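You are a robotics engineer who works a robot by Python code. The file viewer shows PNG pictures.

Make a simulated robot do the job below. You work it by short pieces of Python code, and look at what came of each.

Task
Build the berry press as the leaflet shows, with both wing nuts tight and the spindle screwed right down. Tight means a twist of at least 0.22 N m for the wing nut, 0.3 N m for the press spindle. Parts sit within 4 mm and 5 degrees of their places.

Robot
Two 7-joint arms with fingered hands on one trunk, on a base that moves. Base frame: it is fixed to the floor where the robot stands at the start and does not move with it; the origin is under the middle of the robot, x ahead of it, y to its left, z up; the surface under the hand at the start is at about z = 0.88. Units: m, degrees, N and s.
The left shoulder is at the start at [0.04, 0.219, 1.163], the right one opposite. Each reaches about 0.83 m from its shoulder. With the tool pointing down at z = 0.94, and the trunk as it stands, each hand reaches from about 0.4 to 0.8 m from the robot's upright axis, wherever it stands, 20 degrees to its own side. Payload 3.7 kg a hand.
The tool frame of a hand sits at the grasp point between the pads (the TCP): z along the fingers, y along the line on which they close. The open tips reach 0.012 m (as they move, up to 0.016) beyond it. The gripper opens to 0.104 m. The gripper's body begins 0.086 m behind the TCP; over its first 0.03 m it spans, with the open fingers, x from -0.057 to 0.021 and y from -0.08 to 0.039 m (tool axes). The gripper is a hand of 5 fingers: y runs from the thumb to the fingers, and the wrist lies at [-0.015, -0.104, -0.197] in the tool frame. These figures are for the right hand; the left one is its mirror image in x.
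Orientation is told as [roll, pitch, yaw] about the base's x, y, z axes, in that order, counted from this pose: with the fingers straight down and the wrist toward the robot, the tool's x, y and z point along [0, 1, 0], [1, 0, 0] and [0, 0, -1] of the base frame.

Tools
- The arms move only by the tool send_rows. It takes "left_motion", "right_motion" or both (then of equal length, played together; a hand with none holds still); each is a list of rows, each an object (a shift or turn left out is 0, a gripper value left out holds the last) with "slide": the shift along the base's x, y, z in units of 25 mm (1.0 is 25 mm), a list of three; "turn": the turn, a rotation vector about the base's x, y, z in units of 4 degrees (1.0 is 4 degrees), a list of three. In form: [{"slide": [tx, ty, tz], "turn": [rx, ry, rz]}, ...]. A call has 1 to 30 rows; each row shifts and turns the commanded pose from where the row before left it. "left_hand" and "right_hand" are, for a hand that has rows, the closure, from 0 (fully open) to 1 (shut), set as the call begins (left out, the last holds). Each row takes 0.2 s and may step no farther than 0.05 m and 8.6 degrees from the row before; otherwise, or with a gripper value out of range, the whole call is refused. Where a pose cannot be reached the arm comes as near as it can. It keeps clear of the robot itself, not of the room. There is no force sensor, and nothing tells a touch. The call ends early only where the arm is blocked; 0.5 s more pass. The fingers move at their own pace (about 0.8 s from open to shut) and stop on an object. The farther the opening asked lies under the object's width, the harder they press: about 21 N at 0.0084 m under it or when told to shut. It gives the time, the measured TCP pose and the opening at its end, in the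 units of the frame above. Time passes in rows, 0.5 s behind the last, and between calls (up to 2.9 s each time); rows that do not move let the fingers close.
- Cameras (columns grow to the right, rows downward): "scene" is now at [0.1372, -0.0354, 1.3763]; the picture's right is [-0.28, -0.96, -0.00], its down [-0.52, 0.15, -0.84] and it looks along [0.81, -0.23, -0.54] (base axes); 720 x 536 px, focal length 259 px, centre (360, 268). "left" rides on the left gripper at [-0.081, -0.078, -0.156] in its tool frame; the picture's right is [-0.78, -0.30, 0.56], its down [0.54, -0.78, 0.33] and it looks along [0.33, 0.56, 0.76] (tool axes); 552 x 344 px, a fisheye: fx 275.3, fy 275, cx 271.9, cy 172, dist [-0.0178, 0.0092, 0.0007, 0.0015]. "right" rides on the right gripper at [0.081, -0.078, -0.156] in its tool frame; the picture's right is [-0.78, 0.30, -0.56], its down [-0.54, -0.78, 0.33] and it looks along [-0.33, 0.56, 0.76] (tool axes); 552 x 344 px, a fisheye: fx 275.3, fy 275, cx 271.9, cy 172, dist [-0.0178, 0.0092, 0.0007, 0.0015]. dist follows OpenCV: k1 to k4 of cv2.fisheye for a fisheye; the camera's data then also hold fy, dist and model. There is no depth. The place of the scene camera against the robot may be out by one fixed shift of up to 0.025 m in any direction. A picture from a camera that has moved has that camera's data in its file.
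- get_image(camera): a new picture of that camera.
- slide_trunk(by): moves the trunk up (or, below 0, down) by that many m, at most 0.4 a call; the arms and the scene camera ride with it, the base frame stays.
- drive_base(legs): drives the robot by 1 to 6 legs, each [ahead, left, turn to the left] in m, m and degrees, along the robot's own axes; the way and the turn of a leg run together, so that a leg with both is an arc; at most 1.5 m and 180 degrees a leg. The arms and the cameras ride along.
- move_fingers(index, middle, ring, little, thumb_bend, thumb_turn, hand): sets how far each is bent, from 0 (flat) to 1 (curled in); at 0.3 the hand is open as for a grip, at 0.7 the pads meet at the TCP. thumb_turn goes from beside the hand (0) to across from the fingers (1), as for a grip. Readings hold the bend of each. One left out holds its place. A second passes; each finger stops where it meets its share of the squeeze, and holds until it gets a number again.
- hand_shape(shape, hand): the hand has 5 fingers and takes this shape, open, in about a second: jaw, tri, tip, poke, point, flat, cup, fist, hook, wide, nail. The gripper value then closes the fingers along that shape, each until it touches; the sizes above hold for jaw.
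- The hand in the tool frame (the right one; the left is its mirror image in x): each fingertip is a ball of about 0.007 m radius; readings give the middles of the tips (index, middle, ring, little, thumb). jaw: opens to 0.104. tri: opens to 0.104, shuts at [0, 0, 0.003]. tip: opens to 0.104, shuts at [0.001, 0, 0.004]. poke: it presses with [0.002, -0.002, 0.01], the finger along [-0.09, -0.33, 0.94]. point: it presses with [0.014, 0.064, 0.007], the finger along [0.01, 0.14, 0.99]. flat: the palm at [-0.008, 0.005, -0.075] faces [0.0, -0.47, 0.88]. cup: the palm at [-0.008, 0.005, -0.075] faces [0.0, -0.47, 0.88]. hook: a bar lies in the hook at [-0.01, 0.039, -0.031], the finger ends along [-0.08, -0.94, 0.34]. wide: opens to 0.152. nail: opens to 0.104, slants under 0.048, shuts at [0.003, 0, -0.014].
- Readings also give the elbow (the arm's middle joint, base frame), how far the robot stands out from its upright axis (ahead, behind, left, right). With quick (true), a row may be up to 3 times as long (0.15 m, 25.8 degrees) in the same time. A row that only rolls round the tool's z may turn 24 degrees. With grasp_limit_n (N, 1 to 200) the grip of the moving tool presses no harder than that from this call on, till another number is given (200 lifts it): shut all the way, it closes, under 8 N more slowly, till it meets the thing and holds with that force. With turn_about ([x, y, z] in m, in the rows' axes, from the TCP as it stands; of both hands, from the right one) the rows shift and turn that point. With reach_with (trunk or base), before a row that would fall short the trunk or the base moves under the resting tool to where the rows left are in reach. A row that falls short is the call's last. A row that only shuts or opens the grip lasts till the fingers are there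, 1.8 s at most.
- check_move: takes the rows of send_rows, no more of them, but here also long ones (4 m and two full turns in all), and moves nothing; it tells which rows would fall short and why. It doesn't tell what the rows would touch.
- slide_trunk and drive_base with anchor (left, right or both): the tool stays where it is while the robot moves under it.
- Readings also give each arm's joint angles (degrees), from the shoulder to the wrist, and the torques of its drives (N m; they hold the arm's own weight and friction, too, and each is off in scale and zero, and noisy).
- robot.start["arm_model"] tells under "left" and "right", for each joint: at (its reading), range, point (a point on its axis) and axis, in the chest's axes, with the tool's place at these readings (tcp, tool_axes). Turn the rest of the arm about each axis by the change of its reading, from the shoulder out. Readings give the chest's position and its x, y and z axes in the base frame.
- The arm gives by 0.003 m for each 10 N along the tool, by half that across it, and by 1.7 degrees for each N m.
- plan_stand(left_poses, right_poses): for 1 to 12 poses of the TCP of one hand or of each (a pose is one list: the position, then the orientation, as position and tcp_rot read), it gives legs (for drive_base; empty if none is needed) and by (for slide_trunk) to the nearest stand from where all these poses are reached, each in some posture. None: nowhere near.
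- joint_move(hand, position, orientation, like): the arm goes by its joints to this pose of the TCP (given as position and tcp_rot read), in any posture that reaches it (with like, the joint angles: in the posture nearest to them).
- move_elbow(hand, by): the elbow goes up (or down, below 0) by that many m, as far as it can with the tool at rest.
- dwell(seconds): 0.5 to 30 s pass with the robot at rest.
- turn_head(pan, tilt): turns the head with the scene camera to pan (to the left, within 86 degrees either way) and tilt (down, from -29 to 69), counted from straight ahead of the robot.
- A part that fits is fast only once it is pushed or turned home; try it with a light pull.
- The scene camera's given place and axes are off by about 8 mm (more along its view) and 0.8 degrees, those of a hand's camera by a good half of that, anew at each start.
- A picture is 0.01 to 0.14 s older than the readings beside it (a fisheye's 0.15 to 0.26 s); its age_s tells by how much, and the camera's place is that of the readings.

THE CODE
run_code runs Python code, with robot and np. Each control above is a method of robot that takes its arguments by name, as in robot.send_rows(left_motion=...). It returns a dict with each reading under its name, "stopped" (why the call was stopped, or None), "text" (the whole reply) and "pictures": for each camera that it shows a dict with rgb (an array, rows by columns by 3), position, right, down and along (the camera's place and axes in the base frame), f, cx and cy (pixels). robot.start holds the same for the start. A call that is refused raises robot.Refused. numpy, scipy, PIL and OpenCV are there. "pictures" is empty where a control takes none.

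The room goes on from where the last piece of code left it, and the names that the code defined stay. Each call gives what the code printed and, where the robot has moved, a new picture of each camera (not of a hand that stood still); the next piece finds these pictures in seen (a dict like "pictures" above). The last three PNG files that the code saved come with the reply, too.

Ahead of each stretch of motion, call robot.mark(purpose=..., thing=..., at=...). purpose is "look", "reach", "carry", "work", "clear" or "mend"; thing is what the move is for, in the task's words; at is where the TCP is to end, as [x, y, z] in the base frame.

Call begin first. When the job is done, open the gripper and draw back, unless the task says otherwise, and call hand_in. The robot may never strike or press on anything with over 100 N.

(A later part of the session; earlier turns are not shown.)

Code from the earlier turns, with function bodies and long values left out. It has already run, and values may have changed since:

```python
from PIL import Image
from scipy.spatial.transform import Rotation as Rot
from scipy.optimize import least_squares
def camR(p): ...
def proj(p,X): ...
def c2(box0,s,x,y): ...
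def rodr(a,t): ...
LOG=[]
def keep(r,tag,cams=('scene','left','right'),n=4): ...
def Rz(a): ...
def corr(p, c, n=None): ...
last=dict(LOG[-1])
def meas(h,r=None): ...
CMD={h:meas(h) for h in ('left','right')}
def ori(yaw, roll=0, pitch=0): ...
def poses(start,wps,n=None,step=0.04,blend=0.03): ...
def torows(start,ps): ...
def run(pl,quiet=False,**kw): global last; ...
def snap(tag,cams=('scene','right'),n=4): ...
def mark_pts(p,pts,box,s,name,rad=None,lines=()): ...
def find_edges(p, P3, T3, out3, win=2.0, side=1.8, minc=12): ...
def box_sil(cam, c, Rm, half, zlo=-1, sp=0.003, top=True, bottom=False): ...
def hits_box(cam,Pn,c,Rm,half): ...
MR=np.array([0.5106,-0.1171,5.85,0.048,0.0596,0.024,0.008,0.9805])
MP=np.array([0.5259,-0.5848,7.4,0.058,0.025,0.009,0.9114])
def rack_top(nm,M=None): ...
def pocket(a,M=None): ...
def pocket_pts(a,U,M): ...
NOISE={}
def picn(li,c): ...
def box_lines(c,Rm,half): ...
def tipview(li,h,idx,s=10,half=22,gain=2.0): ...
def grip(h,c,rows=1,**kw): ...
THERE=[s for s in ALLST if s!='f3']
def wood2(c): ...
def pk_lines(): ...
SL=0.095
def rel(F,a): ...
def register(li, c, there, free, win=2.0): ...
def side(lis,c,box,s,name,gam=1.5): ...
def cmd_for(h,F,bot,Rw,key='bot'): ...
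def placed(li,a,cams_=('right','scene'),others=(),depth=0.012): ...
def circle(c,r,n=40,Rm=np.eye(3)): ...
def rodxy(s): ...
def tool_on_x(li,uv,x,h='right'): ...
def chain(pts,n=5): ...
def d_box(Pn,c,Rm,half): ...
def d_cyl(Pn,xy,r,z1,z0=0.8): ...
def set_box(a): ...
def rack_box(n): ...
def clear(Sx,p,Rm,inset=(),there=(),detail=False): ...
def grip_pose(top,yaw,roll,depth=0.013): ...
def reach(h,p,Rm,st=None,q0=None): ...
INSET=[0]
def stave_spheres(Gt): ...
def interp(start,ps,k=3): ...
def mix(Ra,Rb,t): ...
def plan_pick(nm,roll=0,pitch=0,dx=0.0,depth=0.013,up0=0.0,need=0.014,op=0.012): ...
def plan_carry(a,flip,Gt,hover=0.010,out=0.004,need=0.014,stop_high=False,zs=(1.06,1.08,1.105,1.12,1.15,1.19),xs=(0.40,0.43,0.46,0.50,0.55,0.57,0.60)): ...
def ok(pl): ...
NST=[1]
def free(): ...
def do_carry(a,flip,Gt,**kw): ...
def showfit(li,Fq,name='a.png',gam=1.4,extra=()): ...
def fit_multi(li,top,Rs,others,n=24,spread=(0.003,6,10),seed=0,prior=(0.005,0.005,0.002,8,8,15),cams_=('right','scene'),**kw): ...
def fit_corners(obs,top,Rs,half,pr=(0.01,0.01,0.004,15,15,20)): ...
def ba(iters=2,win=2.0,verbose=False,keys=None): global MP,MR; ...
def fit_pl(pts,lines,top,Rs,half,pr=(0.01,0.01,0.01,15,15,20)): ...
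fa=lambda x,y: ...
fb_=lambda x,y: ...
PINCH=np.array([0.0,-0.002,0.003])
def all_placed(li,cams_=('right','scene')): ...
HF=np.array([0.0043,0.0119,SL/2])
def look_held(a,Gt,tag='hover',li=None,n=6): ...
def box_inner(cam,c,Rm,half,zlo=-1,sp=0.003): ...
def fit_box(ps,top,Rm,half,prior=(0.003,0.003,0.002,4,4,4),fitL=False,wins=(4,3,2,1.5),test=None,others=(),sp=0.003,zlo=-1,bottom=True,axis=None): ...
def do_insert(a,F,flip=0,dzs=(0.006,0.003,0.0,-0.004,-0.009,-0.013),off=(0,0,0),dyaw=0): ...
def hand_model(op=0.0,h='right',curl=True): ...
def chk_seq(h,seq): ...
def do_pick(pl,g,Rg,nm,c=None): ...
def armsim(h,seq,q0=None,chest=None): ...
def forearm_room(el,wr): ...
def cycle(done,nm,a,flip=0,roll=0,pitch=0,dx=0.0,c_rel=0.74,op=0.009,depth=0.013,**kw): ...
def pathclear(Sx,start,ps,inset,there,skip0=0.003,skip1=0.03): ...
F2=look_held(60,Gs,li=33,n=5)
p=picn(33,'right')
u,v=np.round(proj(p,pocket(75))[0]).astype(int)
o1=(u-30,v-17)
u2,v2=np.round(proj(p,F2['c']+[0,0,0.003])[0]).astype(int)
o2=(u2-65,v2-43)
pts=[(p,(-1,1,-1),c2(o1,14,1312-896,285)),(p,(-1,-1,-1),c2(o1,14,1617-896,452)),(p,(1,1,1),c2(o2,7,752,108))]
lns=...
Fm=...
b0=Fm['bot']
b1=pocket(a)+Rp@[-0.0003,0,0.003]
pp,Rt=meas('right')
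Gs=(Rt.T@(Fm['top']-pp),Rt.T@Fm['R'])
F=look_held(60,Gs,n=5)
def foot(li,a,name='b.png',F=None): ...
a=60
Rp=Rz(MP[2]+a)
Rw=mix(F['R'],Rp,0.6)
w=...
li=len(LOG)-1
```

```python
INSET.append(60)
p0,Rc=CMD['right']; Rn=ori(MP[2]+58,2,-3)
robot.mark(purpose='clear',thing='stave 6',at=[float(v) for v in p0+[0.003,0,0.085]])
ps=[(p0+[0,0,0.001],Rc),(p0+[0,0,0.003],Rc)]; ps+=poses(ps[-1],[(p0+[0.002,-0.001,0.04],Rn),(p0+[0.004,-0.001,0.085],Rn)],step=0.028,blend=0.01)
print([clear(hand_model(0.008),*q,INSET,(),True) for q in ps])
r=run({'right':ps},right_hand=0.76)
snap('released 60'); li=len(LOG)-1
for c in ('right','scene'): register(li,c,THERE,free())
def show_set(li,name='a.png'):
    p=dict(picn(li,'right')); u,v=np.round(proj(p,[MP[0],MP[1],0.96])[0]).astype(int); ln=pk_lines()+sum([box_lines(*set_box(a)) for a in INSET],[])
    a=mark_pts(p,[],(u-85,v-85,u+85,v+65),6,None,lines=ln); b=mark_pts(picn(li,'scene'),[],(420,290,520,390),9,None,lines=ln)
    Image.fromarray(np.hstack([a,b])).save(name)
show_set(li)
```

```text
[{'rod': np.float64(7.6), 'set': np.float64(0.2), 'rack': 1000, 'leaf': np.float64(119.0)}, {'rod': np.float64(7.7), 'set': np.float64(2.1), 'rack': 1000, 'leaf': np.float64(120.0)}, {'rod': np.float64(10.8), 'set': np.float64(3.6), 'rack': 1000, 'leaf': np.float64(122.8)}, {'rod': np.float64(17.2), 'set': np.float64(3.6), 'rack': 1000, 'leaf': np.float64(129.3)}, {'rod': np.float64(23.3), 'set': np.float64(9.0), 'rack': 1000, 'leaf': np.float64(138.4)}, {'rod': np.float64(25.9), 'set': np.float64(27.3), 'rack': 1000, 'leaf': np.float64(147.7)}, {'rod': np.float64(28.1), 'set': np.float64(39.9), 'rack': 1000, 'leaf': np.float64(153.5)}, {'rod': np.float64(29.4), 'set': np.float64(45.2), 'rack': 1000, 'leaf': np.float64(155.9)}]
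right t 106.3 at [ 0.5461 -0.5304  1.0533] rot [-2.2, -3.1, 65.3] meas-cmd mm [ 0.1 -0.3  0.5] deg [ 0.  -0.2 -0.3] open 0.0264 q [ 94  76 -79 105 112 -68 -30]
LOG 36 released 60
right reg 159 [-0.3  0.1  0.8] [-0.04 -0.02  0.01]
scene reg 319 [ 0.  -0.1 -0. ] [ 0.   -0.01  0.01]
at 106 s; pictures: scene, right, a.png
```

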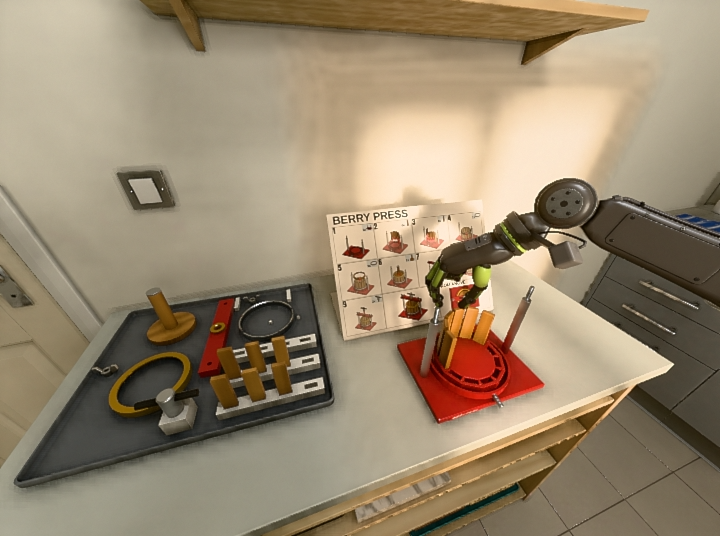

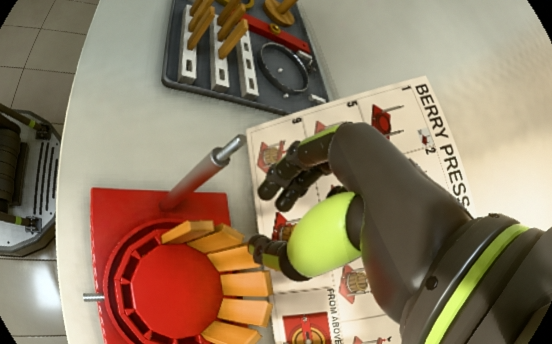

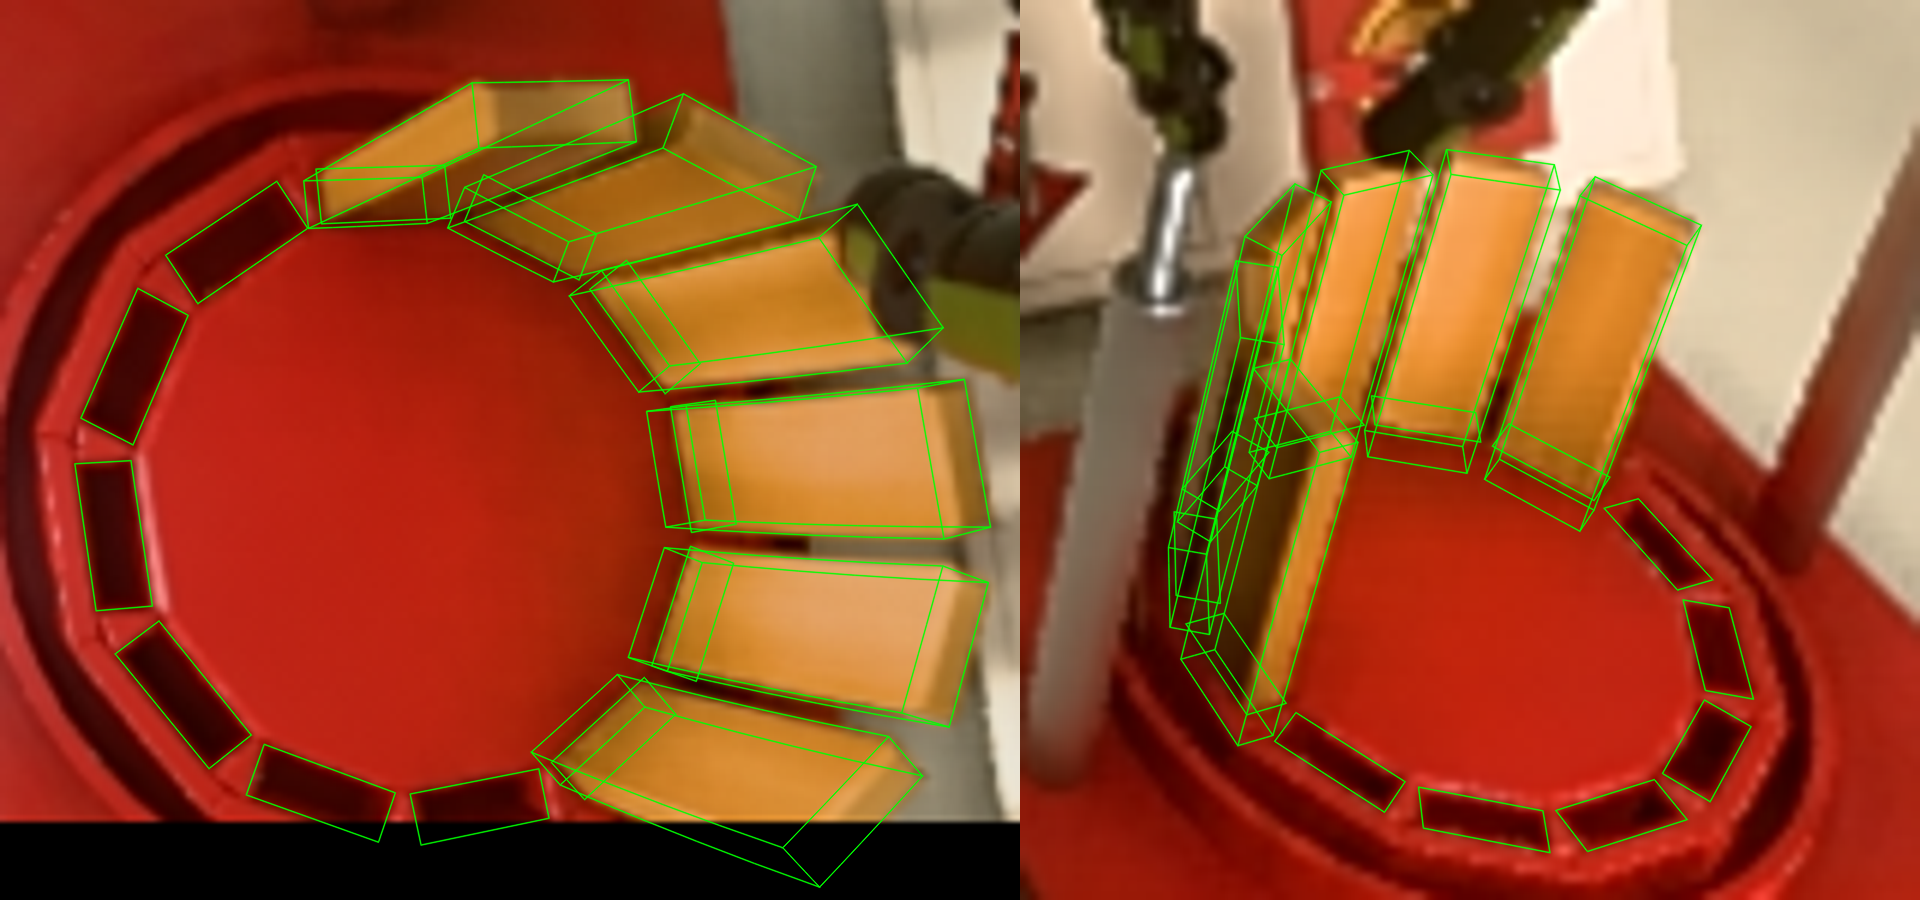

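```python
def mount(h):
    T=[];Q=[]
    for d in LOG:
        if h in d['pics']:
            pp,Rt=meas(h,d); q=d['pics'][h]; T.append(Rt.T@(q['position']-pp)); Q.append(Rt.T@camR(q))
    print(h,'scatter mm',np.std(T,0)*1000); return np.mean(T,0),Rot.from_matrix(Q).mean().as_matrix()
MT={h:mount(h) for h in ('right','left')}
def tcp_seen(li,h='right',noise=True):
    q=corr(LOG[li]['pics'][h],NOISE.get((li,h),np.zeros(6)) if noise else np.zeros(6)); Rt=camR(q)@MT[h][1].T; return q['position']-Rt@MT[h][0],Rt
mc={23:(-0.8,-0.8,0),24:(-0.2,-1.5,0.6),27:(-0.2,0.5,1.1),28:(0.4,-1.2,-0.5),30:(0.8,0,1.6),31:(2.3,-0.5,1.1),32:(-1.5,-0.5,1.9),33:(0.9,-1,2.3),34:(1.6,-0.3,0.5),35:(1.0,0.5,2.4),36:(0.1,-0.3,0.5),12:(0.6,-0.4,0.1),13:(-1.2,-0.1,0.4)}
for li,m in mc.items():
    cmd=meas('right',LOG[li])[0]-np.array(m)/1000
    print(li,'read-cmd',m,' seen-cmd',np.round((tcp_seen(li)[0]-cmd)*1000,1),' given-cmd',np.round((tcp_seen(li,noise=False)[0]-cmd)*1000,1))
ba(1,2.0)
```

```text
right scatter mm [1.02   0.8499 0.8357]
left scatter mm [0.9412 0.3962 0.0588]
23 read-cmd (-0.8, -0.8, 0)  seen-cmd [-0.6 -1.6  0.3]  given-cmd [-0.4 -0.8 -0.4]
24 read-cmd (-0.2, -1.5, 0.6)  seen-cmd [-1.1 -1.8  3.2]  given-cmd [-0.9 -1.5  1.5]
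27 read-cmd (-0.2, 0.5, 1.1)  seen-cmd [0.2 1.1 1.5]  given-cmd [0.1 0.7 0.9]
28 read-cmd (0.4, -1.2, -0.5)  seen-cmd [0. 0. 2.]  given-cmd [ 0.6 -1.4  0.9]
30 read-cmd (0.8, 0, 1.6)  seen-cmd [ 0.3 -0.7  0.1]  given-cmd [-0.6  0.8 -0.4]
31 read-cmd (2.3, -0.5, 1.1)  seen-cmd [0.5 0.2 3.1]  given-cmd [0.5 0.3 3.5]
32 read-cmd (-1.5, -0.5, 1.9)  seen-cmd [0.4 0.6 1.8]  given-cmd [ 0.3 -0.3  2.3]
33 read-cmd (0.9, -1, 2.3)  seen-cmd [0.8 0.5 1.3]  given-cmd [0.8 1.1 1.6]
34 read-cmd (1.6, -0.3, 0.5)  seen-cmd [0.6 0.4 1.2]  given-cmd [ 1.1 -0.1  1.6]
35 read-cmd (1.0, 0.5, 2.4)  seen-cmd [0.4 0.7 1.6]  given-cmd [-0.7  0.4  1.1]
36 read-cmd (0.1, -0.3, 0.5)  seen-cmd [ 0.6 -0.4  0.7]  given-cmd [ 0.4 -0.5  1.6]
12 read-cmd (0.6, -0.4, 0.1)  seen-cmd [ 0.8 -0.6 -0.4]  given-cmd [ 1.5 -1.   0. ]
13 read-cmd (-1.2, -0.1, 0.4)  seen-cmd [-0.8  0.7 -0.3]  given-cmd [ 0.1  0.2 -0.2]
scene [-6.9488 10.269   8.3676] [-0.1904  0.2596  0.2161] sd [0.5 0.6 0.5]
left [-4.8699  1.3842 -1.4444] [-0.197   0.4991 -0.0216] sd [0.5 0.6 0.6]
right [ 1.6267  0.0074 -7.4208] [-0.3239 -0.203  -0.4808] sd [0.3 0.3 0.4]
MR [ 0.5055 -0.116   6.0961  0.0479  0.06    0.024   0.0089  0.9821] 
MP [ 0.5231 -0.5846  7.5221  0.0575  0.0252  0.0101  0.9149]
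at 106 s; pictures: none, as the robot has not moved
```

```python
for nm,yw,roll in (('n2',-90,-28),('n2',-90,-35),('m2',90,30),('m2',90,38),('m0',90,38)):
    Rm=Rz(MP[2]+yw)@rodr(np.array([0,1.,0]),np.radians(-3))@ori(0,roll); p=pocket(-90)+[0,0,SL-0.012-0.013]-Rm@PINCH
    print(nm,yw,roll,[{k:float(v) for k,v in clear(hand_model(op),p+[0,0,dz],Rm,INSET,(),True).items() if k in('rod','set')} for op,dz in ((0,0),(0.006,0),(0.006,0.02))])
    Rg=ori(MR[2],roll); g=rack_top(nm)-[0,0,0.013]-Rg@PINCH
    print('    pick',clear(hand_model(0.01),g,Rg,(),[t for t in THERE if t!=nm],True))
    print('   ',chk_seq('right',[(CMD['right'][0]+[0,0,0.05],CMD['right'][1]),(g+[0,0,0.08],Rg),(g,Rg),(g+[0,0,0.1],Rg),(np.array([0.44,-0.5,1.1]),mix(Rg,Rm,0.7)),(p+[0,0,0.1],Rm),(p,Rm)]))
```

```text
n2 -90 -28 [{'rod': 6.5, 'set': 7.0}, {'rod': 3.8, 'set': 10.4}, {'rod': 3.8, 'set': 13.6}]
    pick {'rod': np.float64(134.8), 'set': 1000, 'rack': np.float64(22.3), 'leaf': np.float64(133.8)}
    right hand would fall short: row 14, 15, 16, 17 (row 14: joint 4 at its end (1 is at the shoulder); short by 0.011 m and 2.0 degrees; another posture of the arm reaches the last pose; with reach_with the robot looks for a place from which the rows are in reach)
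n2 -90 -35 [{'rod': 8.2, 'set': 7.4}, {'rod': 5.2, 'set': 10.7}, {'rod': 5.2, 'set': 13.9}]
    pick {'rod': np.float64(113.0), 'set': 1000, 'rack': np.float64(22.6), 'leaf': np.float64(127.4)}
    right hand would fall short: row 14, 15, 16, 17, 18, 19, 20, 21 (row 14: joint 4 at its end (1 is at the shoulder); short by 0.05 m and 10.0 degrees; another posture of the arm reaches the last pose; with reach_with the robot looks for a place from which the rows are in reach)
m2 90 30 [{'rod': 4.6, 'set': 2.1}, {'rod': 1.8, 'set': 5.2}, {'rod': 1.8, 'set': 9.5}]
    pick {'rod': np.float64(262.0), 'set': 1000, 'rack': np.float64(18.0), 'leaf': np.float64(139.2)}
    every row is in reach
m2 90 38 [{'rod': 7.0, 'set': 2.6}, {'rod': 3.7, 'set': 5.6}, {'rod': 3.7, 'set': 10.4}]
    pick {'rod': np.float64(267.1), 'set': 1000, 'rack': np.float64(16.4), 'leaf': np.float64(139.9)}
    right hand would fall short: row 15, 16 (row 15: joint 4 at its end (1 is at the shoulder); short by 0.093 m and 18.0 degrees; another posture of the arm reaches the last pose; with reach_with the robot looks for a place from which the rows are in reach)
m0 90 38 [{'rod': 7.0, 'set': 2.6}, {'rod': 3.7, 'set': 5.6}, {'rod': 3.7, 'set': 10.4}]
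    pick {'rod': np.float64(360.3), 'set': 1000, 'rack': np.float64(17.6), 'leaf': np.float64(228.8)}
    right hand would fall short: row 6, 7, 8, 9, 10, 11, 12, 15, 16, 17 (row 6: joint 2 at its end (1 is at the shoulder); short by 0.021 m and 3.0 degrees; another posture of the arm reaches the last pose; with reach_with the robot looks for a place from which the rows are in reach)
at 106 s; pictures: scene
```

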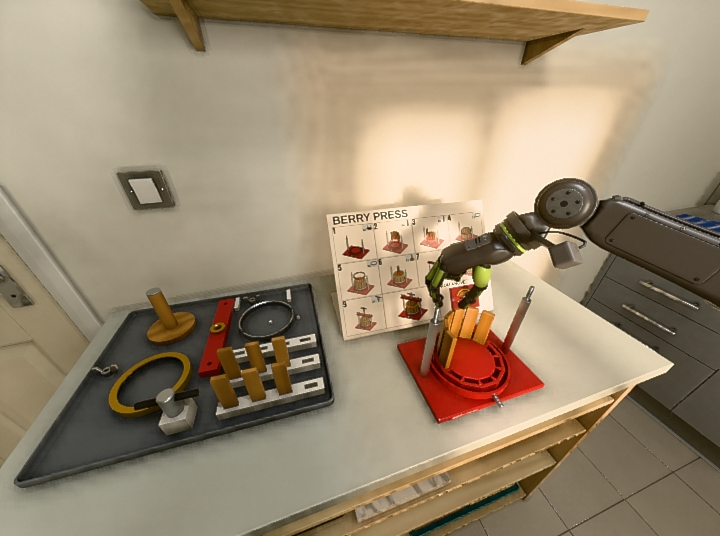

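```python
def dry(nm,a,flip,roll,up0=0,op=0.009,**kw):
    # plan pick and carry ahead, and ask check_move about both in one coarse list
    save=CMD['right']; pl,g,Rg=plan_pick(nm,roll,up0=up0,op=op); CMD['right']=pl['right'][-1]; THERE.remove(nm)
    try:
        Gt=(Rg.T@(rack_top(nm)-g)+[0,0.0007,0],Rg.T@Rz(MR[2])@rodr(np.array([0,1.,0]),np.radians(2.8)))
        pl2,hp,Rm=plan_carry(a,flip,Gt,**kw)
    finally: CMD['right']=save; THERE.append(nm)
    ps=pl['right'][1::2]+[pl['right'][-1]]+pl2['right'][1:]+[(hp-[0,0,0.02],Rm)]
    if len(ps)>30: ps=pl['right'][2::3]+[pl['right'][-1]]+pl2['right'][2:-1][::2]+[(hp,Rm),(hp-[0,0,0.02],Rm)]
    print(len(ps),robot.check_move(right_motion=torows(save,ps))['text'].split('\n')[0][:260]); return pl,g,Rg
for roll in (-29,-32): dry('n2',-90,0,roll,out=0.001,xs=(0.56,0.58,0.60),zs=(1.105,1.12))
```

```text
pick n2 clear mm [17.2 17.2] via (1.05, 0.57) rows 13
carry -90 clear mm [ 5.2 21.9] via (1.02, 1.105, 0.56) rows 22
29 every row is in reach
pick n2 clear mm [17.2 17.2] via (1.05, 0.57) rows 13
carry -90 clear mm [ 5.2 22. ] via (1.02, 1.105, 0.56) rows 22
29 every row is in reach
at 106 s; pictures: scene
```

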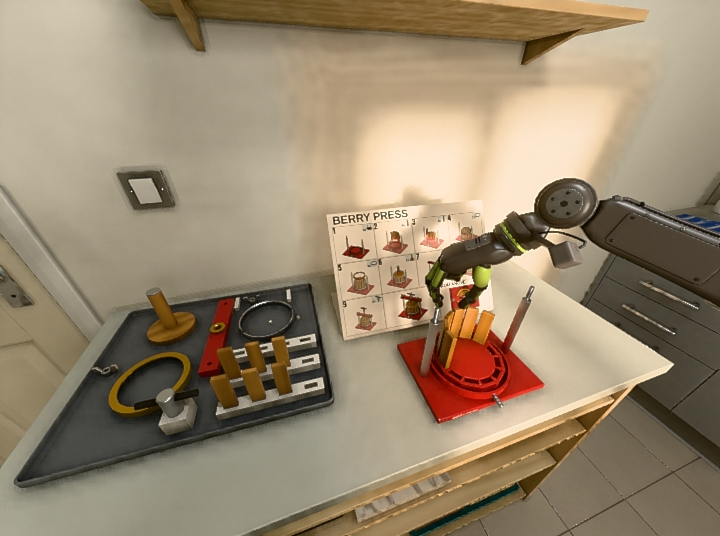

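```python
def do_pick(pl,g,Rg,nm,c=None):
    NST[0]+=1; robot.mark(purpose='reach',thing='stave %d'%NST[0],at=[float(v) for v in g])
    r=run(pl,**({} if c is None else {'right_hand':c}))
    pp,Rt=meas('right')
    if r['stopped'] or np.linalg.norm(pp-g)>0.0045: print('NOT AT THE STAVE'); return None
    keep(last,'around '+nm,('right',),2); li=len(LOG)-1; register(li,'right',THERE,[]); pp,Rt=tcp_seen(li)
    pp=(pp+g)/2+[0.0002,0,0.0003]; print('seen-cmd',np.round((tcp_seen(li)[0]-g)*1000,1))
    grip('right',1.0); THERE.remove(nm)
    return (Rg.T@(rack_top(nm)-pp)+[0,0.0007,0],Rg.T@Rz(MR[2])@rodr(np.array([0,1.,0]),np.radians(2.8)))
def look_held(a,Gt,tag='hover',li=None,n=6,pz=0.0007):
    if li is None:
        snap('%s %d'%(tag,a)); li=len(LOG)-1
        for c in ('right','scene'): register(li,c,THERE,[b for b in free() if b!=a])
    pp,Rt=tcp_seen(li); ps=[picn(li,'right'),picn(li,'scene')]; oth=[(c,Rm,h+0.001) for c,Rm,h in map(set_box,INSET)]; out=[]
    for tx,ty in ((0,0),(0,3),(0,-3),(2,2),(-2,2),(2,-2))[:n]:
        f=fit_box(ps,pp+Rt@Gt[0],Rt@Gt[1]@Rot.from_rotvec(np.radians([tx,ty,0])).as_matrix(),HF,prior=(0.002,0.0015,pz,2.5,3,2.5),others=oth,axis=Rt[:,0]); out.append((sum(f['n'])/(1+f['med']),f))
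    out.sort(key=lambda o:-o[0]); F=out[0][1]; F['tool']=(Rt.T@(F['top']-pp),Rt.T@F['R']); F['cmd']=CMD['right']
    rel(F,a); print('spread of starts mm',np.round([np.linalg.norm(o[1]['bot']-F['bot'])*1000 for o in out],1),'planned',np.round(Gt[0]*1000,1),'seen-cmd',np.round((pp-CMD['right'][0])*1000,1))
    ims=[]; lines=box_lines(F['c'],F['R'],F['half'])+pk_lines()
    for p in ps:
        p=dict(p); p['rgb']=(255*(p['rgb']/255.)**(1/1.3)).astype(np.uint8); u,v=np.round(proj(p,F['c']+[0,0,0.003])[0]).astype(int)
        ims.append(mark_pts(p,[],(u-65,v-43,u+65,v+43),7,None,lines=lines)[:600] if p.get('model') else mark_pts(p,[],(u-26,v-37,u+26,v+38),8,None,lines=lines))
    Image.fromarray(np.hstack(ims)).save('a.png'); return F
pl,g,Rg=plan_pick('n2',-32,op=0.008)
Gt=do_pick(pl,g,Rg,'n2')
if Gt is not None: GT=Gt; F=do_carry(-90,0,Gt,hover=0.006,out=0.001,xs=(0.56,0.58,0.60),zs=(1.105,1.12))
```

```text
pick n2 clear mm [17.7 17.7] via (1.05, 0.57) rows 13
right t 110.0 at [ 0.5184 -0.2131  0.9733] rot [32.0, 0.1, 6.0] meas-cmd mm [ 0.5 -0.5  1.7] deg [-0.   0.1 -0.1] open 0.0264 q [ 84  35 -90 121  44 -62 109]
right reg 209 [-1.1 -0.5 -0.1] [-0.01 -0.08  0.05]
seen-cmd [1.  0.  0.1]
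right t 111.9 at [ 0.5184 -0.213   0.9731] rot [32.0, 0.1, 6.0] meas-cmd mm [ 0.5 -0.4  1.5] deg [-0.   0.1 -0.1] open 0.0067 q [ 84  34 -90 121  44 -62 109]
tips [[0.0095, 0.008, 0.0035], [-0.0091, 0.0091, 0.0031], [0.0002, -0.0109, 0.0016]] bend [0.69, 0.69, 0.99, 1.0, 0.67, 1.0]
carry -90 clear mm [ 5.3 21.6] via (1.02, 1.105, 0.56) rows 22
right t 116.7 at [ 0.5294 -0.6469  1.0077] rot [32.0, -3.0, -82.3] meas-cmd mm [-0.1 -1.6  1.8] deg [-0.2 -0.   0.2] open 0.0063 q [ 106   79 -108  135   44 -104  151]
tips [[0.0095, 0.0082, 0.0043], [-0.0091, 0.0091, 0.0031], [0.0002, -0.0109, 0.0033]]
LOG 38 hover -90
right reg 47 [-0.1 -0.6  0.4] [ 0.07 -0.02 -0.01]
scene reg 275 [-0.  0. -0.] [ 0. -0.  0.]
bottom - pocket (radial, tangential, z) mm [ 5.7 -1.9  7.3] tilt [-1.4 -0.4  1.1] n [60, 48] in tool [ 7.7 -0.6 -7.5]
spread of starts mm [0.  0.2 0.6 0.3 0.7 0.3] planned [ 6.7 -2.  -7.7] seen-cmd [ 0.  -2.6  0.9]
at 117 s; pictures: scene, right, a.png
```

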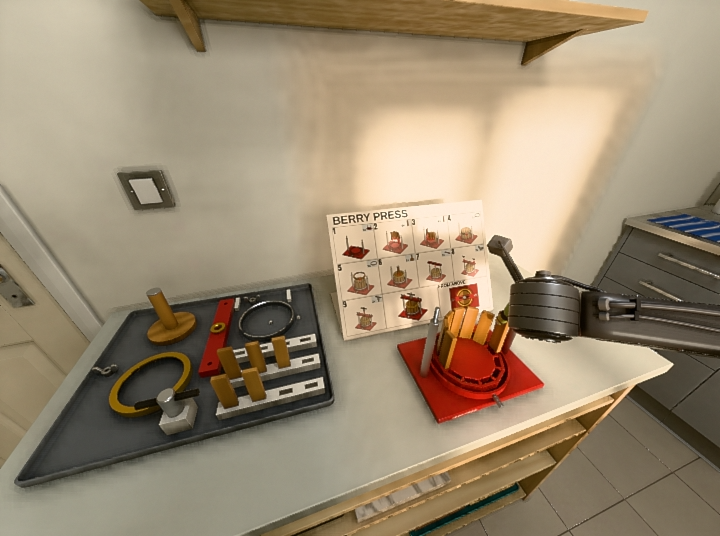

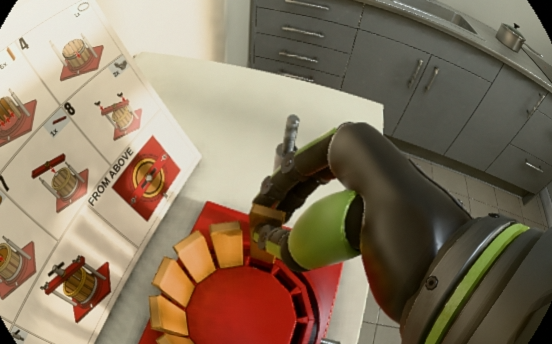

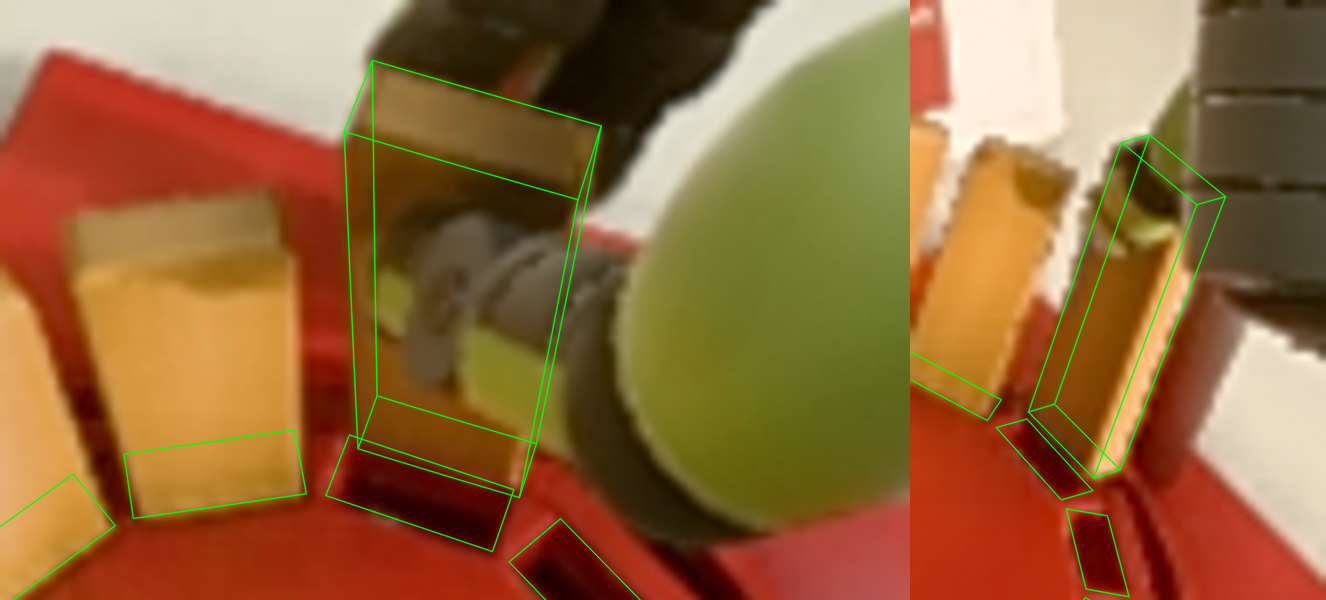

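```python
def refine(a,F,flip=0,z=0.003,off=(0,0,0)):
    Rw=Rz(MP[2]+a+flip); o=Rz(MP[2]+a)@np.array(off,float); b1=pocket(a)+o+[0,0,z]
    assert np.allclose(F['cmd'][0],CMD['right'][0])
    zm=max(z+0.001,(F['bot'][2]-MP[6]+z)/2)
    w=[cmd_for('right',F,np.r_[(F['bot']*0.4+b1*0.6)[:2],MP[6]+zm+0.001],mix(F['R'],Rw,0.6)),cmd_for('right',F,np.r_[b1[:2],MP[6]+zm],Rw),cmd_for('right',F,b1,Rw)]
    if not ok({'right':w}): return None
    r=run({'right':w}); print('tips',[last['right_fingertips'][i] for i in (0,1,4)])
    F=look_held(a,F['tool'],n=3); foot(len(LOG)-1,a,F=F); return F
F=refine(-90,F)
```

```text
right t 118.3 at [ 0.5288 -0.6416  1.003 ] rot [33.2, -2.5, -83.6] meas-cmd mm [ 0.2 -1.3  1.4] deg [-0.2  0.2  0.1] open 0.0057 q [ 105   78 -108  136   43 -105  155]
tips [[0.0084, 0.0076, 0.004], [-0.0089, 0.0091, 0.004], [0.0002, -0.0109, 0.0033]]
LOG 39 hover -90
right reg 46 [-0.3 -0.1  0.2] [ 0.02 -0.03  0.02]
scene reg 272 [-0.  -0.  -0.1] [ 0.   -0.    0.01]
bottom - pocket (radial, tangential, z) mm [-2.   0.6  2.8] tilt [-0.   0.5  0.1] n [71, 28] in tool [ 7.4 -0.7 -7.6]
spread of starts mm [0.  0.3 0.5] planned [ 7.7 -0.6 -7.5] seen-cmd [ 0.7 -1.4  0.8]
origin (np.int64(241), np.int64(237))
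at 118 s; pictures: scene, right, a.png, b.png
```

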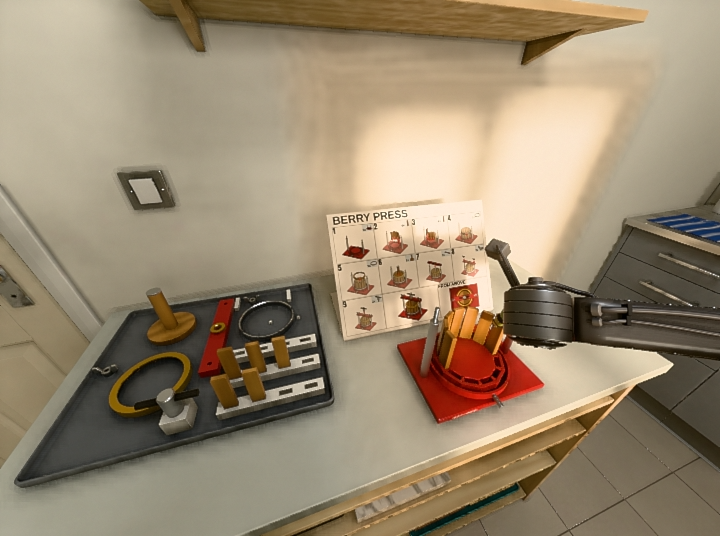

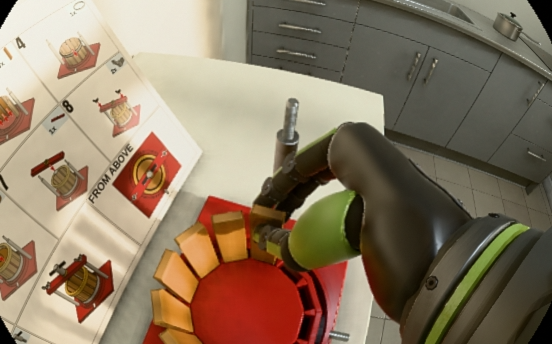

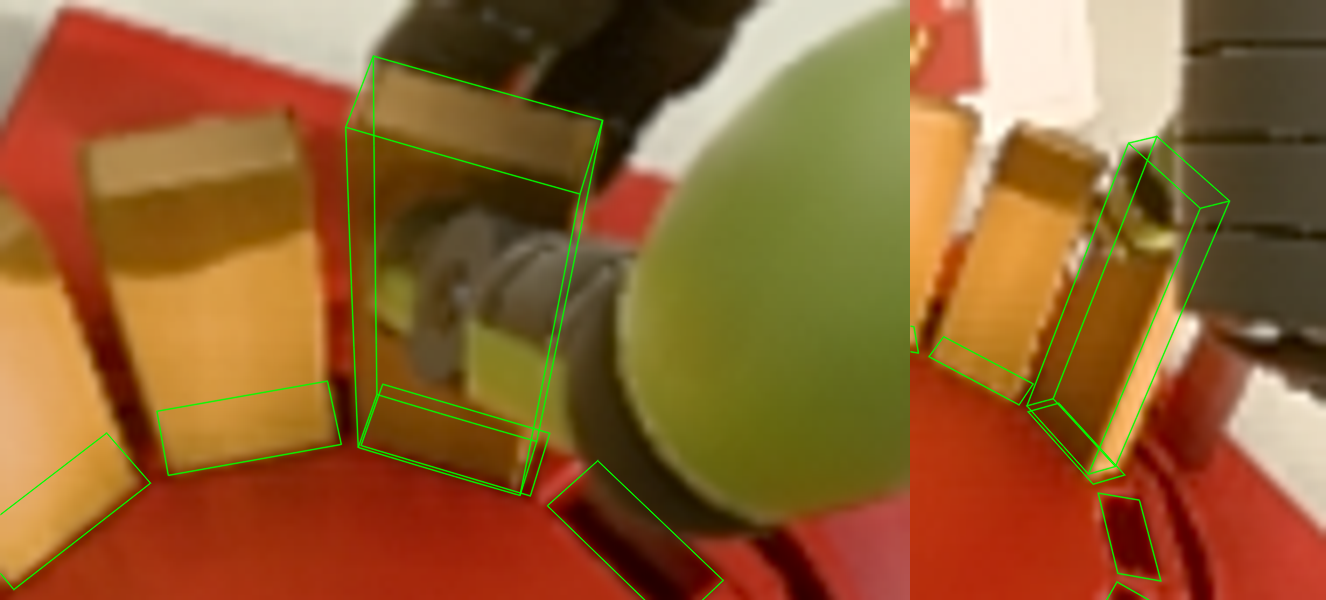

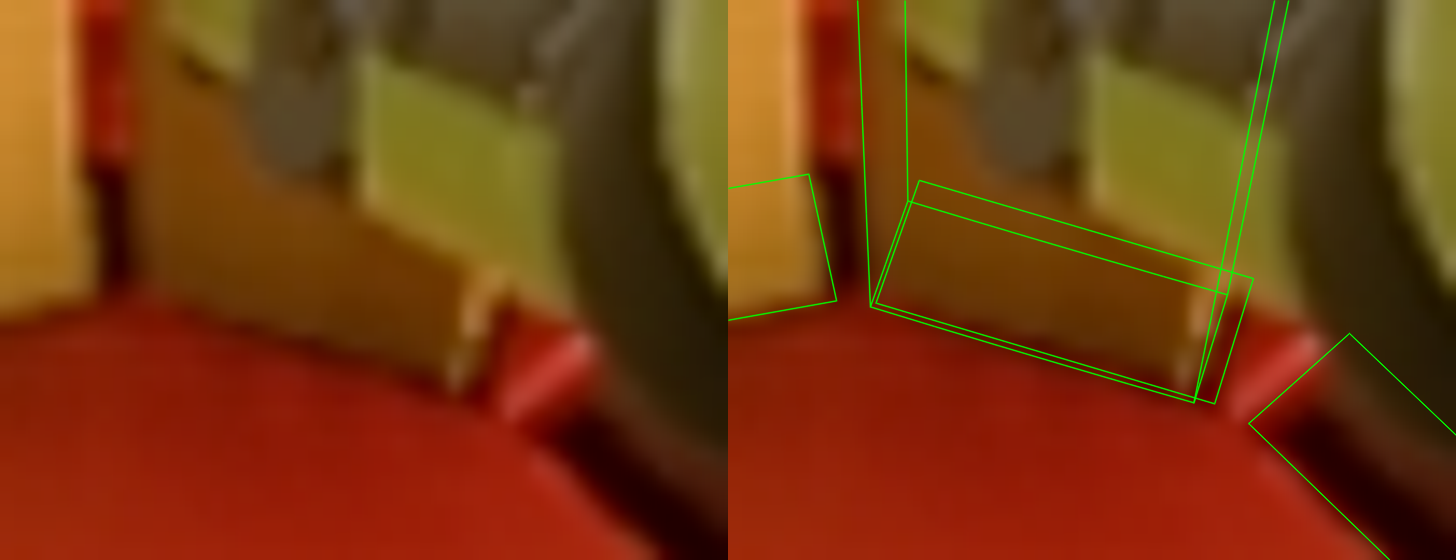

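```python
def enter(a,F,flip=0,off=(0,0,0),dzs=(0.0025,0.0012,-0.0008,-0.003,-0.006),show=True):
    Rw=mix(F['R'],Rz(MP[2]+a+flip),0.8); o=Rz(MP[2]+a)@np.array(off,float); li0=len(LOG)-1
    w=[cmd_for('right',F,pocket(a)+o+[0,0,dz],Rw) for dz in dzs]
    assert np.linalg.norm(w[0][0]-CMD['right'][0])<0.012 and np.allclose(F['cmd'][0],CMD['right'][0])
    if not ok({'right':w}): return None
    r=run({'right':w}); print('tips',[last['right_fingertips'][i] for i in (0,1,4)])
    snap('in %d'%a); li=len(LOG)-1
    for c in ('right','scene'): register(li,c,THERE,[b for b in free() if b!=a])
    ims=[]; pp,Rt=tcp_seen(li); t,Rs=pp+Rt@F['tool'][0],Rt@F['tool'][1]; ln=box_lines(t-Rs[:,2]*SL/2,Rs,HF)[4:]+pk_lines()
    print('foot if it did not slip',np.round(Rz(MP[2]+a).T@(t-Rs[:,2]*SL-pocket(a))*1000,1))
    for l,ll in ((li0,[]),(li,[])):
        p=dict(picn(l,'right')); p['rgb']=(255*(p['rgb']/255.)**(1/1.4)).astype(np.uint8); ims.append(mark_pts(p,[],(195,180,305,280),6,None,lines=ll))
    p=picn(li,'scene'); u,v=np.round(proj(p,set_box(a)[0])[0]).astype(int); ims.append(mark_pts(p,[],(u-26,v-35,u+26,v+40),8,None,lines=ln))
    Image.fromarray(np.hstack(ims)).save('a.png'); return dz_left(dzs[-1])
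def dz_left(z): return 0.0128+z
rest=enter(-90,F,off=(-0.0004,0,0))
```

```text
right t 119.6 at [ 0.5288 -0.6426  0.9937] rot [33.2, -2.5, -83.6] meas-cmd mm [ 0.8 -1.1  1. ] deg [0.2 0.3 0.1] open 0.0057 q [ 104   78 -109  136   41 -104  156]
tips [[0.0084, 0.0076, 0.004], [-0.0089, 0.0091, 0.004], [0.0002, -0.0109, 0.0033]]
LOG 40 in -90
right reg 45 [-0.9  0.4 -0. ] [-0.03 -0.07  0.05]
scene reg 272 [-0. -0. -0.] [ 0.   -0.    0.01]
foot if it did not slip [-1.6 -0.2 -6.8]
at 120 s; pictures: scene, right, a.png
```

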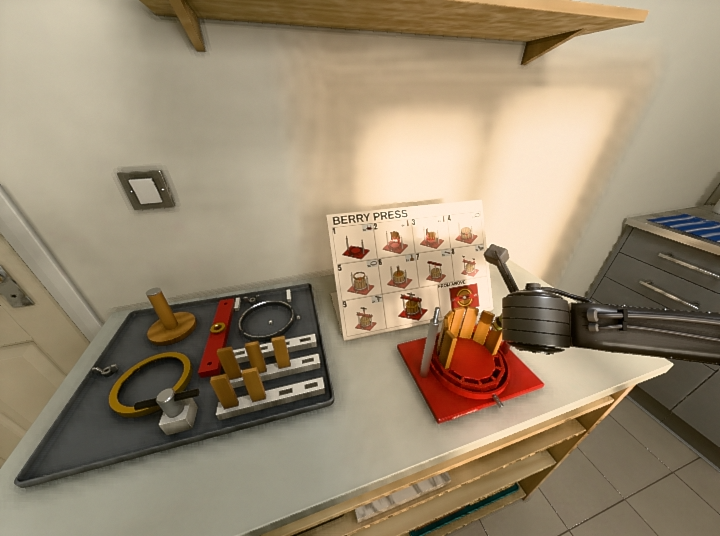

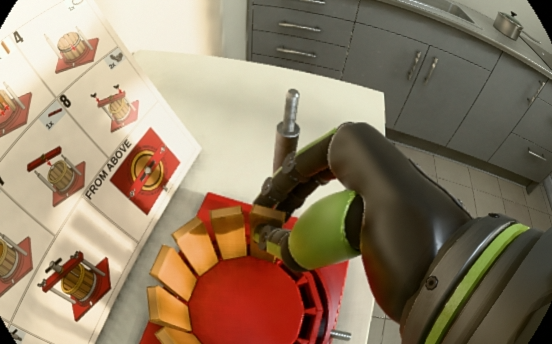

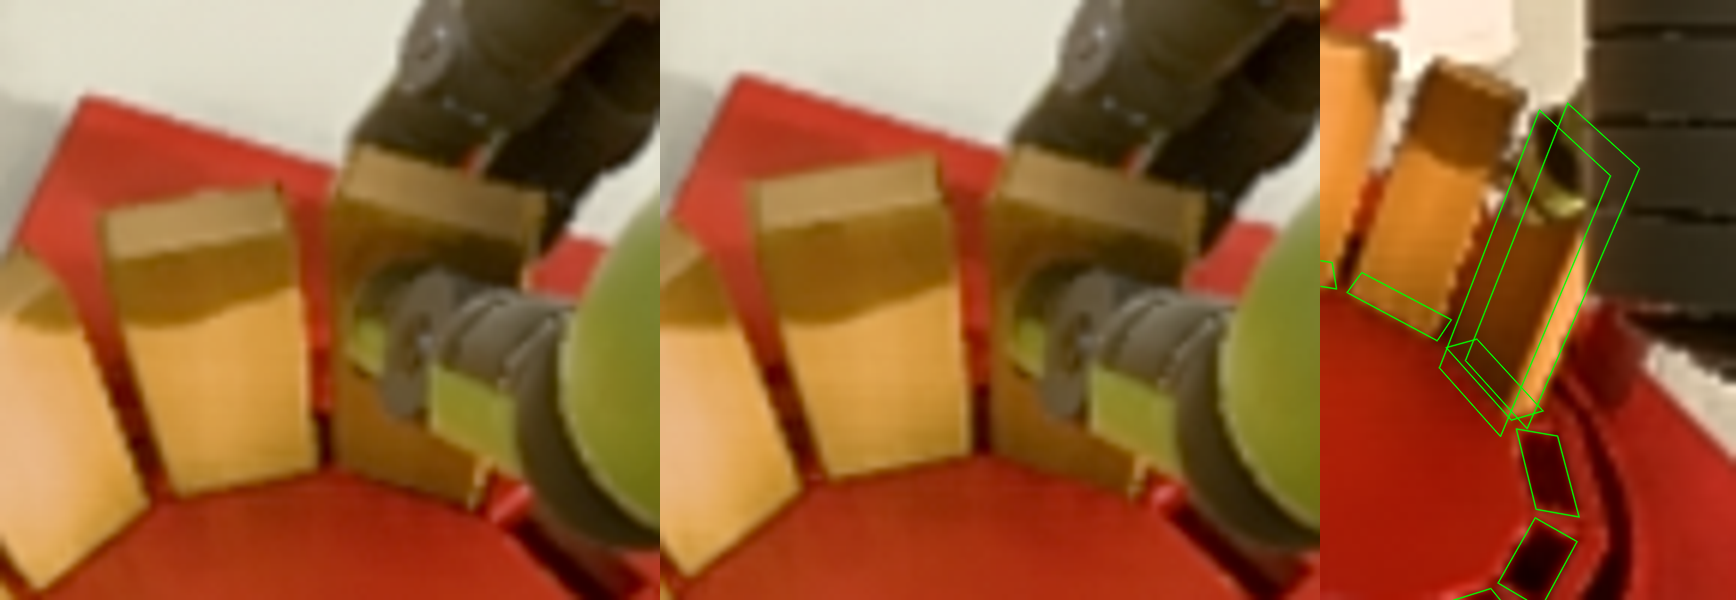

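```python
def push(rest):
    p0,Rc=CMD['right']; robot.mark(purpose='work',thing='stave %d'%NST[0],at=[float(v) for v in p0-[0,0,rest]])
    return run({'right':[(p0-[0,0,rest*0.6],Rc),(p0-[0,0,rest],Rc)]})
push(0.0058); INSET.append(-90)
pl,g,Rg=dry('m2',-120,180,22,up0=1,op=0.008,hover=0.006,out=0.001)
Gt=do_pick(pl,g,Rg,'m2',0.76)
if Gt is not None: GT=Gt; F=do_carry(-120,180,Gt,hover=0.006,out=0.001)
```

```text
right t 120.3 at [ 0.5285 -0.6421  0.9893] rot [33.4, -2.5, -83.8] meas-cmd mm [ 0.5 -0.6  2.4] deg [ 0.2  0.1 -0. ] open 0.0057 q [ 103   78 -109  136   41 -104  156]
pick m2 clear mm [ 2.4 17.2] via (1.07, 0.6) rows 21
carry -120 clear mm [ 4.5 17.6] via (1.02, 1.06, 0.46) rows 18
29 every row is in reach
right t 126.4 at [ 0.578  -0.2035  0.9743] rot [-22.2, 0.1, 6.1] meas-cmd mm [ 0.8 -0.   2.4] deg [-0.2  0.1  0. ] open 0.024 q [ 103   -1 -106   83   66  -91   79]
right reg 179 [-1.2  0.9 -0.9] [ 0.01 -0.09 -0.03]
seen-cmd [0.3 0.1 0.4]
right t 127.7 at [ 0.5782 -0.2035  0.9743] rot [-22.2, 0.1, 6.1] meas-cmd mm [ 1.  -0.   2.4] deg [-0.2  0.1  0. ] open 0.0051 q [ 103   -2 -106   83   66  -91   79]
tips [[0.0094, 0.0078, 0.0039], [-0.0081, 0.0084, 0.0047], [0.0, -0.0129, 0.0024]] bend [0.69, 0.69, 0.96, 0.97, 0.66, 1.0]
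carry -120 clear mm [ 4.9 17.8] via (1.02, 1.06, 0.46) rows 18
right t 132.6 at [ 0.5009 -0.6388  1.0077] rot [-22.1, -2.9, 67.4] meas-cmd mm [ 0.4 -2.5  1.5] deg [ 0.1 -0.1 -0.1] open 0.0042 q [ 110  101 -101  119  105  -57  -52]
tips [[0.0093, 0.0057, 0.0045], [-0.0076, 0.0084, 0.0037], [0.0003, -0.0117, 0.0031]]
LOG 42 hover -120
right reg 72 [-0.6  0.6 -0.2] [-0.06 -0.05 -0.01]
scene reg 217 [-0. -0. -0.] [0.01 0.   0.  ]
bottom - pocket (radial, tangential, z) mm [ 4.  -3.   7.5] tilt [-3.1 -1.3 -1.2] n [145, 48] in tool [-5.8 -1.4 -8.3]
spread of starts mm [0.  0.1 2.9 0.5 0.1 0.2] planned [-4.7 -1.7 -8.6] seen-cmd [ 0.5 -1.4  1.2]
at 133 s; pictures: scene, right, a.png
```

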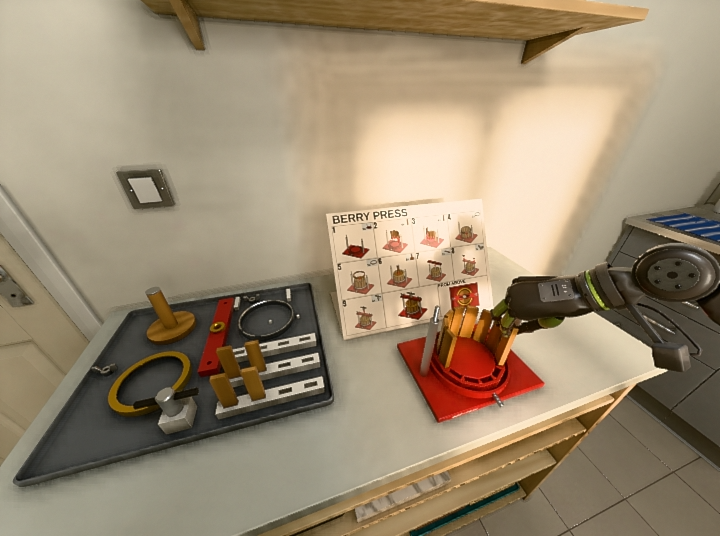

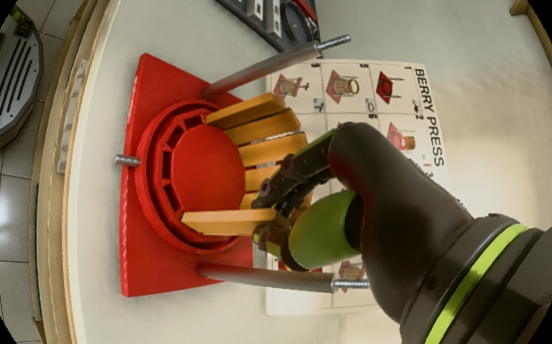

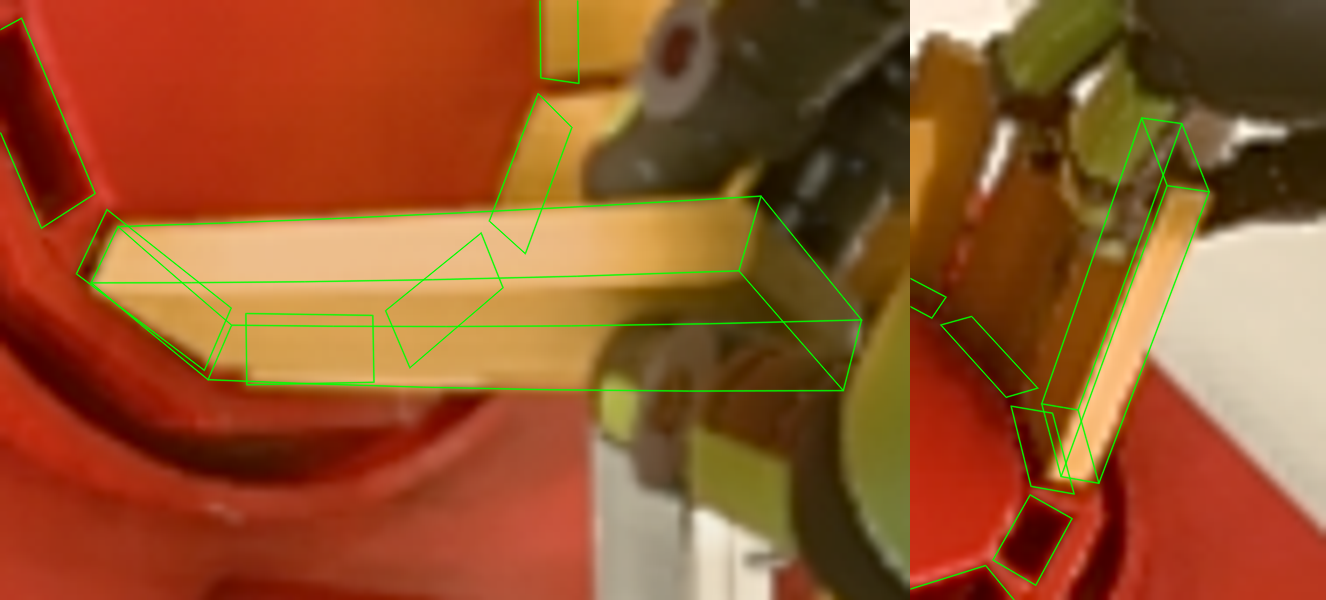

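```python
def ray_box(cam,Pn,c,Rm,half):
    o=Rm.T@(cam-c); dd=(Pn-cam)@Rm+1e-12; t1=(-half-o)/dd; t2=(half-o)/dd
    return np.minimum(t1,t2).max(1)<np.maximum(t1,t2).min(1)
def fit_box(ps,top,Rm,half,prior=(0.003,0.003,0.002,4,4,4),fitL=False,wins=(4,3,2,1.5),test=None,others=(),sp=0.003,zlo=-1,bottom=True,axis=None):
    x=np.zeros(7); pr=np.r_[prior[:3],np.radians(prior[3:]),0.01 if fitL else 1e-6]
    def pose(x):
        R2=Rm@Rot.from_rotvec(x[3:6]).as_matrix(); h=half+[0,0,x[6]/2]; return top+Rm@x[:3]-R2[:,2]*h[2],R2,h
    for win in wins:
        c,R2,h=pose(x); E=[]
        for p in ps:
            hand=bool(p.get('model'))
            U,T,O=box_sil(p['position'],c,R2,h,zlo=zlo,sp=sp*(0.6 if hand else 1),bottom=bottom)
            tp=np.abs(U[:,2])>0.999; U[tp]*=[1-0.0003/h[0],1-0.0003/h[1],1-0.0002/h[2]]
            inn=np.zeros(len(U),bool)
            if test is None:
                U2,T2,O2=box_inner(p['position'],c,R2,h,zlo,sp); U=np.r_[U,U2];T=np.r_[T,T2];O=np.r_[O,O2]; inn=np.r_[inn,np.ones(len(U2),bool)]
            P3=c+(U*h)@R2.T
            tg,nn,ci,co,ok=find_edges(p,P3,T@R2.T,O@R2.T,win if hand else min(win,2.0),minc=8 if hand else 14,side=1.8 if hand else 1.4)
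            near=np.zeros(len(U),bool); behind=near.copy(); mg=0.002 if hand else 0.003
            for o in others:
                ok&=~hits_box(p['position'],P3,*o); near|=ray_box(p['position'],P3,o[0],o[1],o[2]+mg); behind|=ray_box(p['position'],P3,o[0],o[1],o[2]-0.0025)
            if test is None:
                w3=lambda c:wood2(c)|((c[...,0]>200)&(c[...,0]-c[...,2]>60)&(c[...,1]>120))
                ok&=w3(ci)&np.where(inn,w3(co),np.where(behind,w3(co),~near&~w3(co)))
            else: ok&=test(ci,co)
            E.append((p,U[ok],tg[ok],nn[ok]))
        def rs(x):
            c,R2,h=pose(x); out=[x/pr,[0 if axis is None else (R2[:,0]@axis)/0.05]]
            for p,U,tg,nn in E:
                if len(U):
                    rr=np.sum((proj(p,c+(U*h)@R2.T)-tg)*nn,1); out.append((0.6 if p.get('model') else 0.5)*np.sign(rr)*np.sqrt(np.log1p((rr/max(0.5,win/3))**2)))
            return np.concatenate(out)
        s=least_squares(rs,x,x_scale=pr); x=s.x
    c,R2,h=pose(x); sd=np.sqrt(np.diag(np.linalg.inv(s.jac.T@s.jac)))
    return dict(top=c+R2[:,2]*h[2],bot=c-R2[:,2]*h[2],c=c,R=R2,half=h,n=[len(e[1]) for e in E],sd=sd,med=np.median(np.abs(s.fun[8:])) if len(s.fun)>8 else 9)
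F=look_held(-120,GT,li=42); foot(42,-120,F=F)
```

```text
bottom - pocket (radial, tangential, z) mm [ 3.7 -3.5  7.6] tilt [-3.5 -1.5  2.9] n [110, 44] in tool [-5.9 -0.6 -8.3]
spread of starts mm [0.  0.1 0.1 0.3 0.1 0. ] planned [-4.7 -1.7 -8.6] seen-cmd [ 0.5 -1.4  1.2]
origin (np.int64(166), np.int64(201))
at 133 s; pictures: a.png, b.png
```

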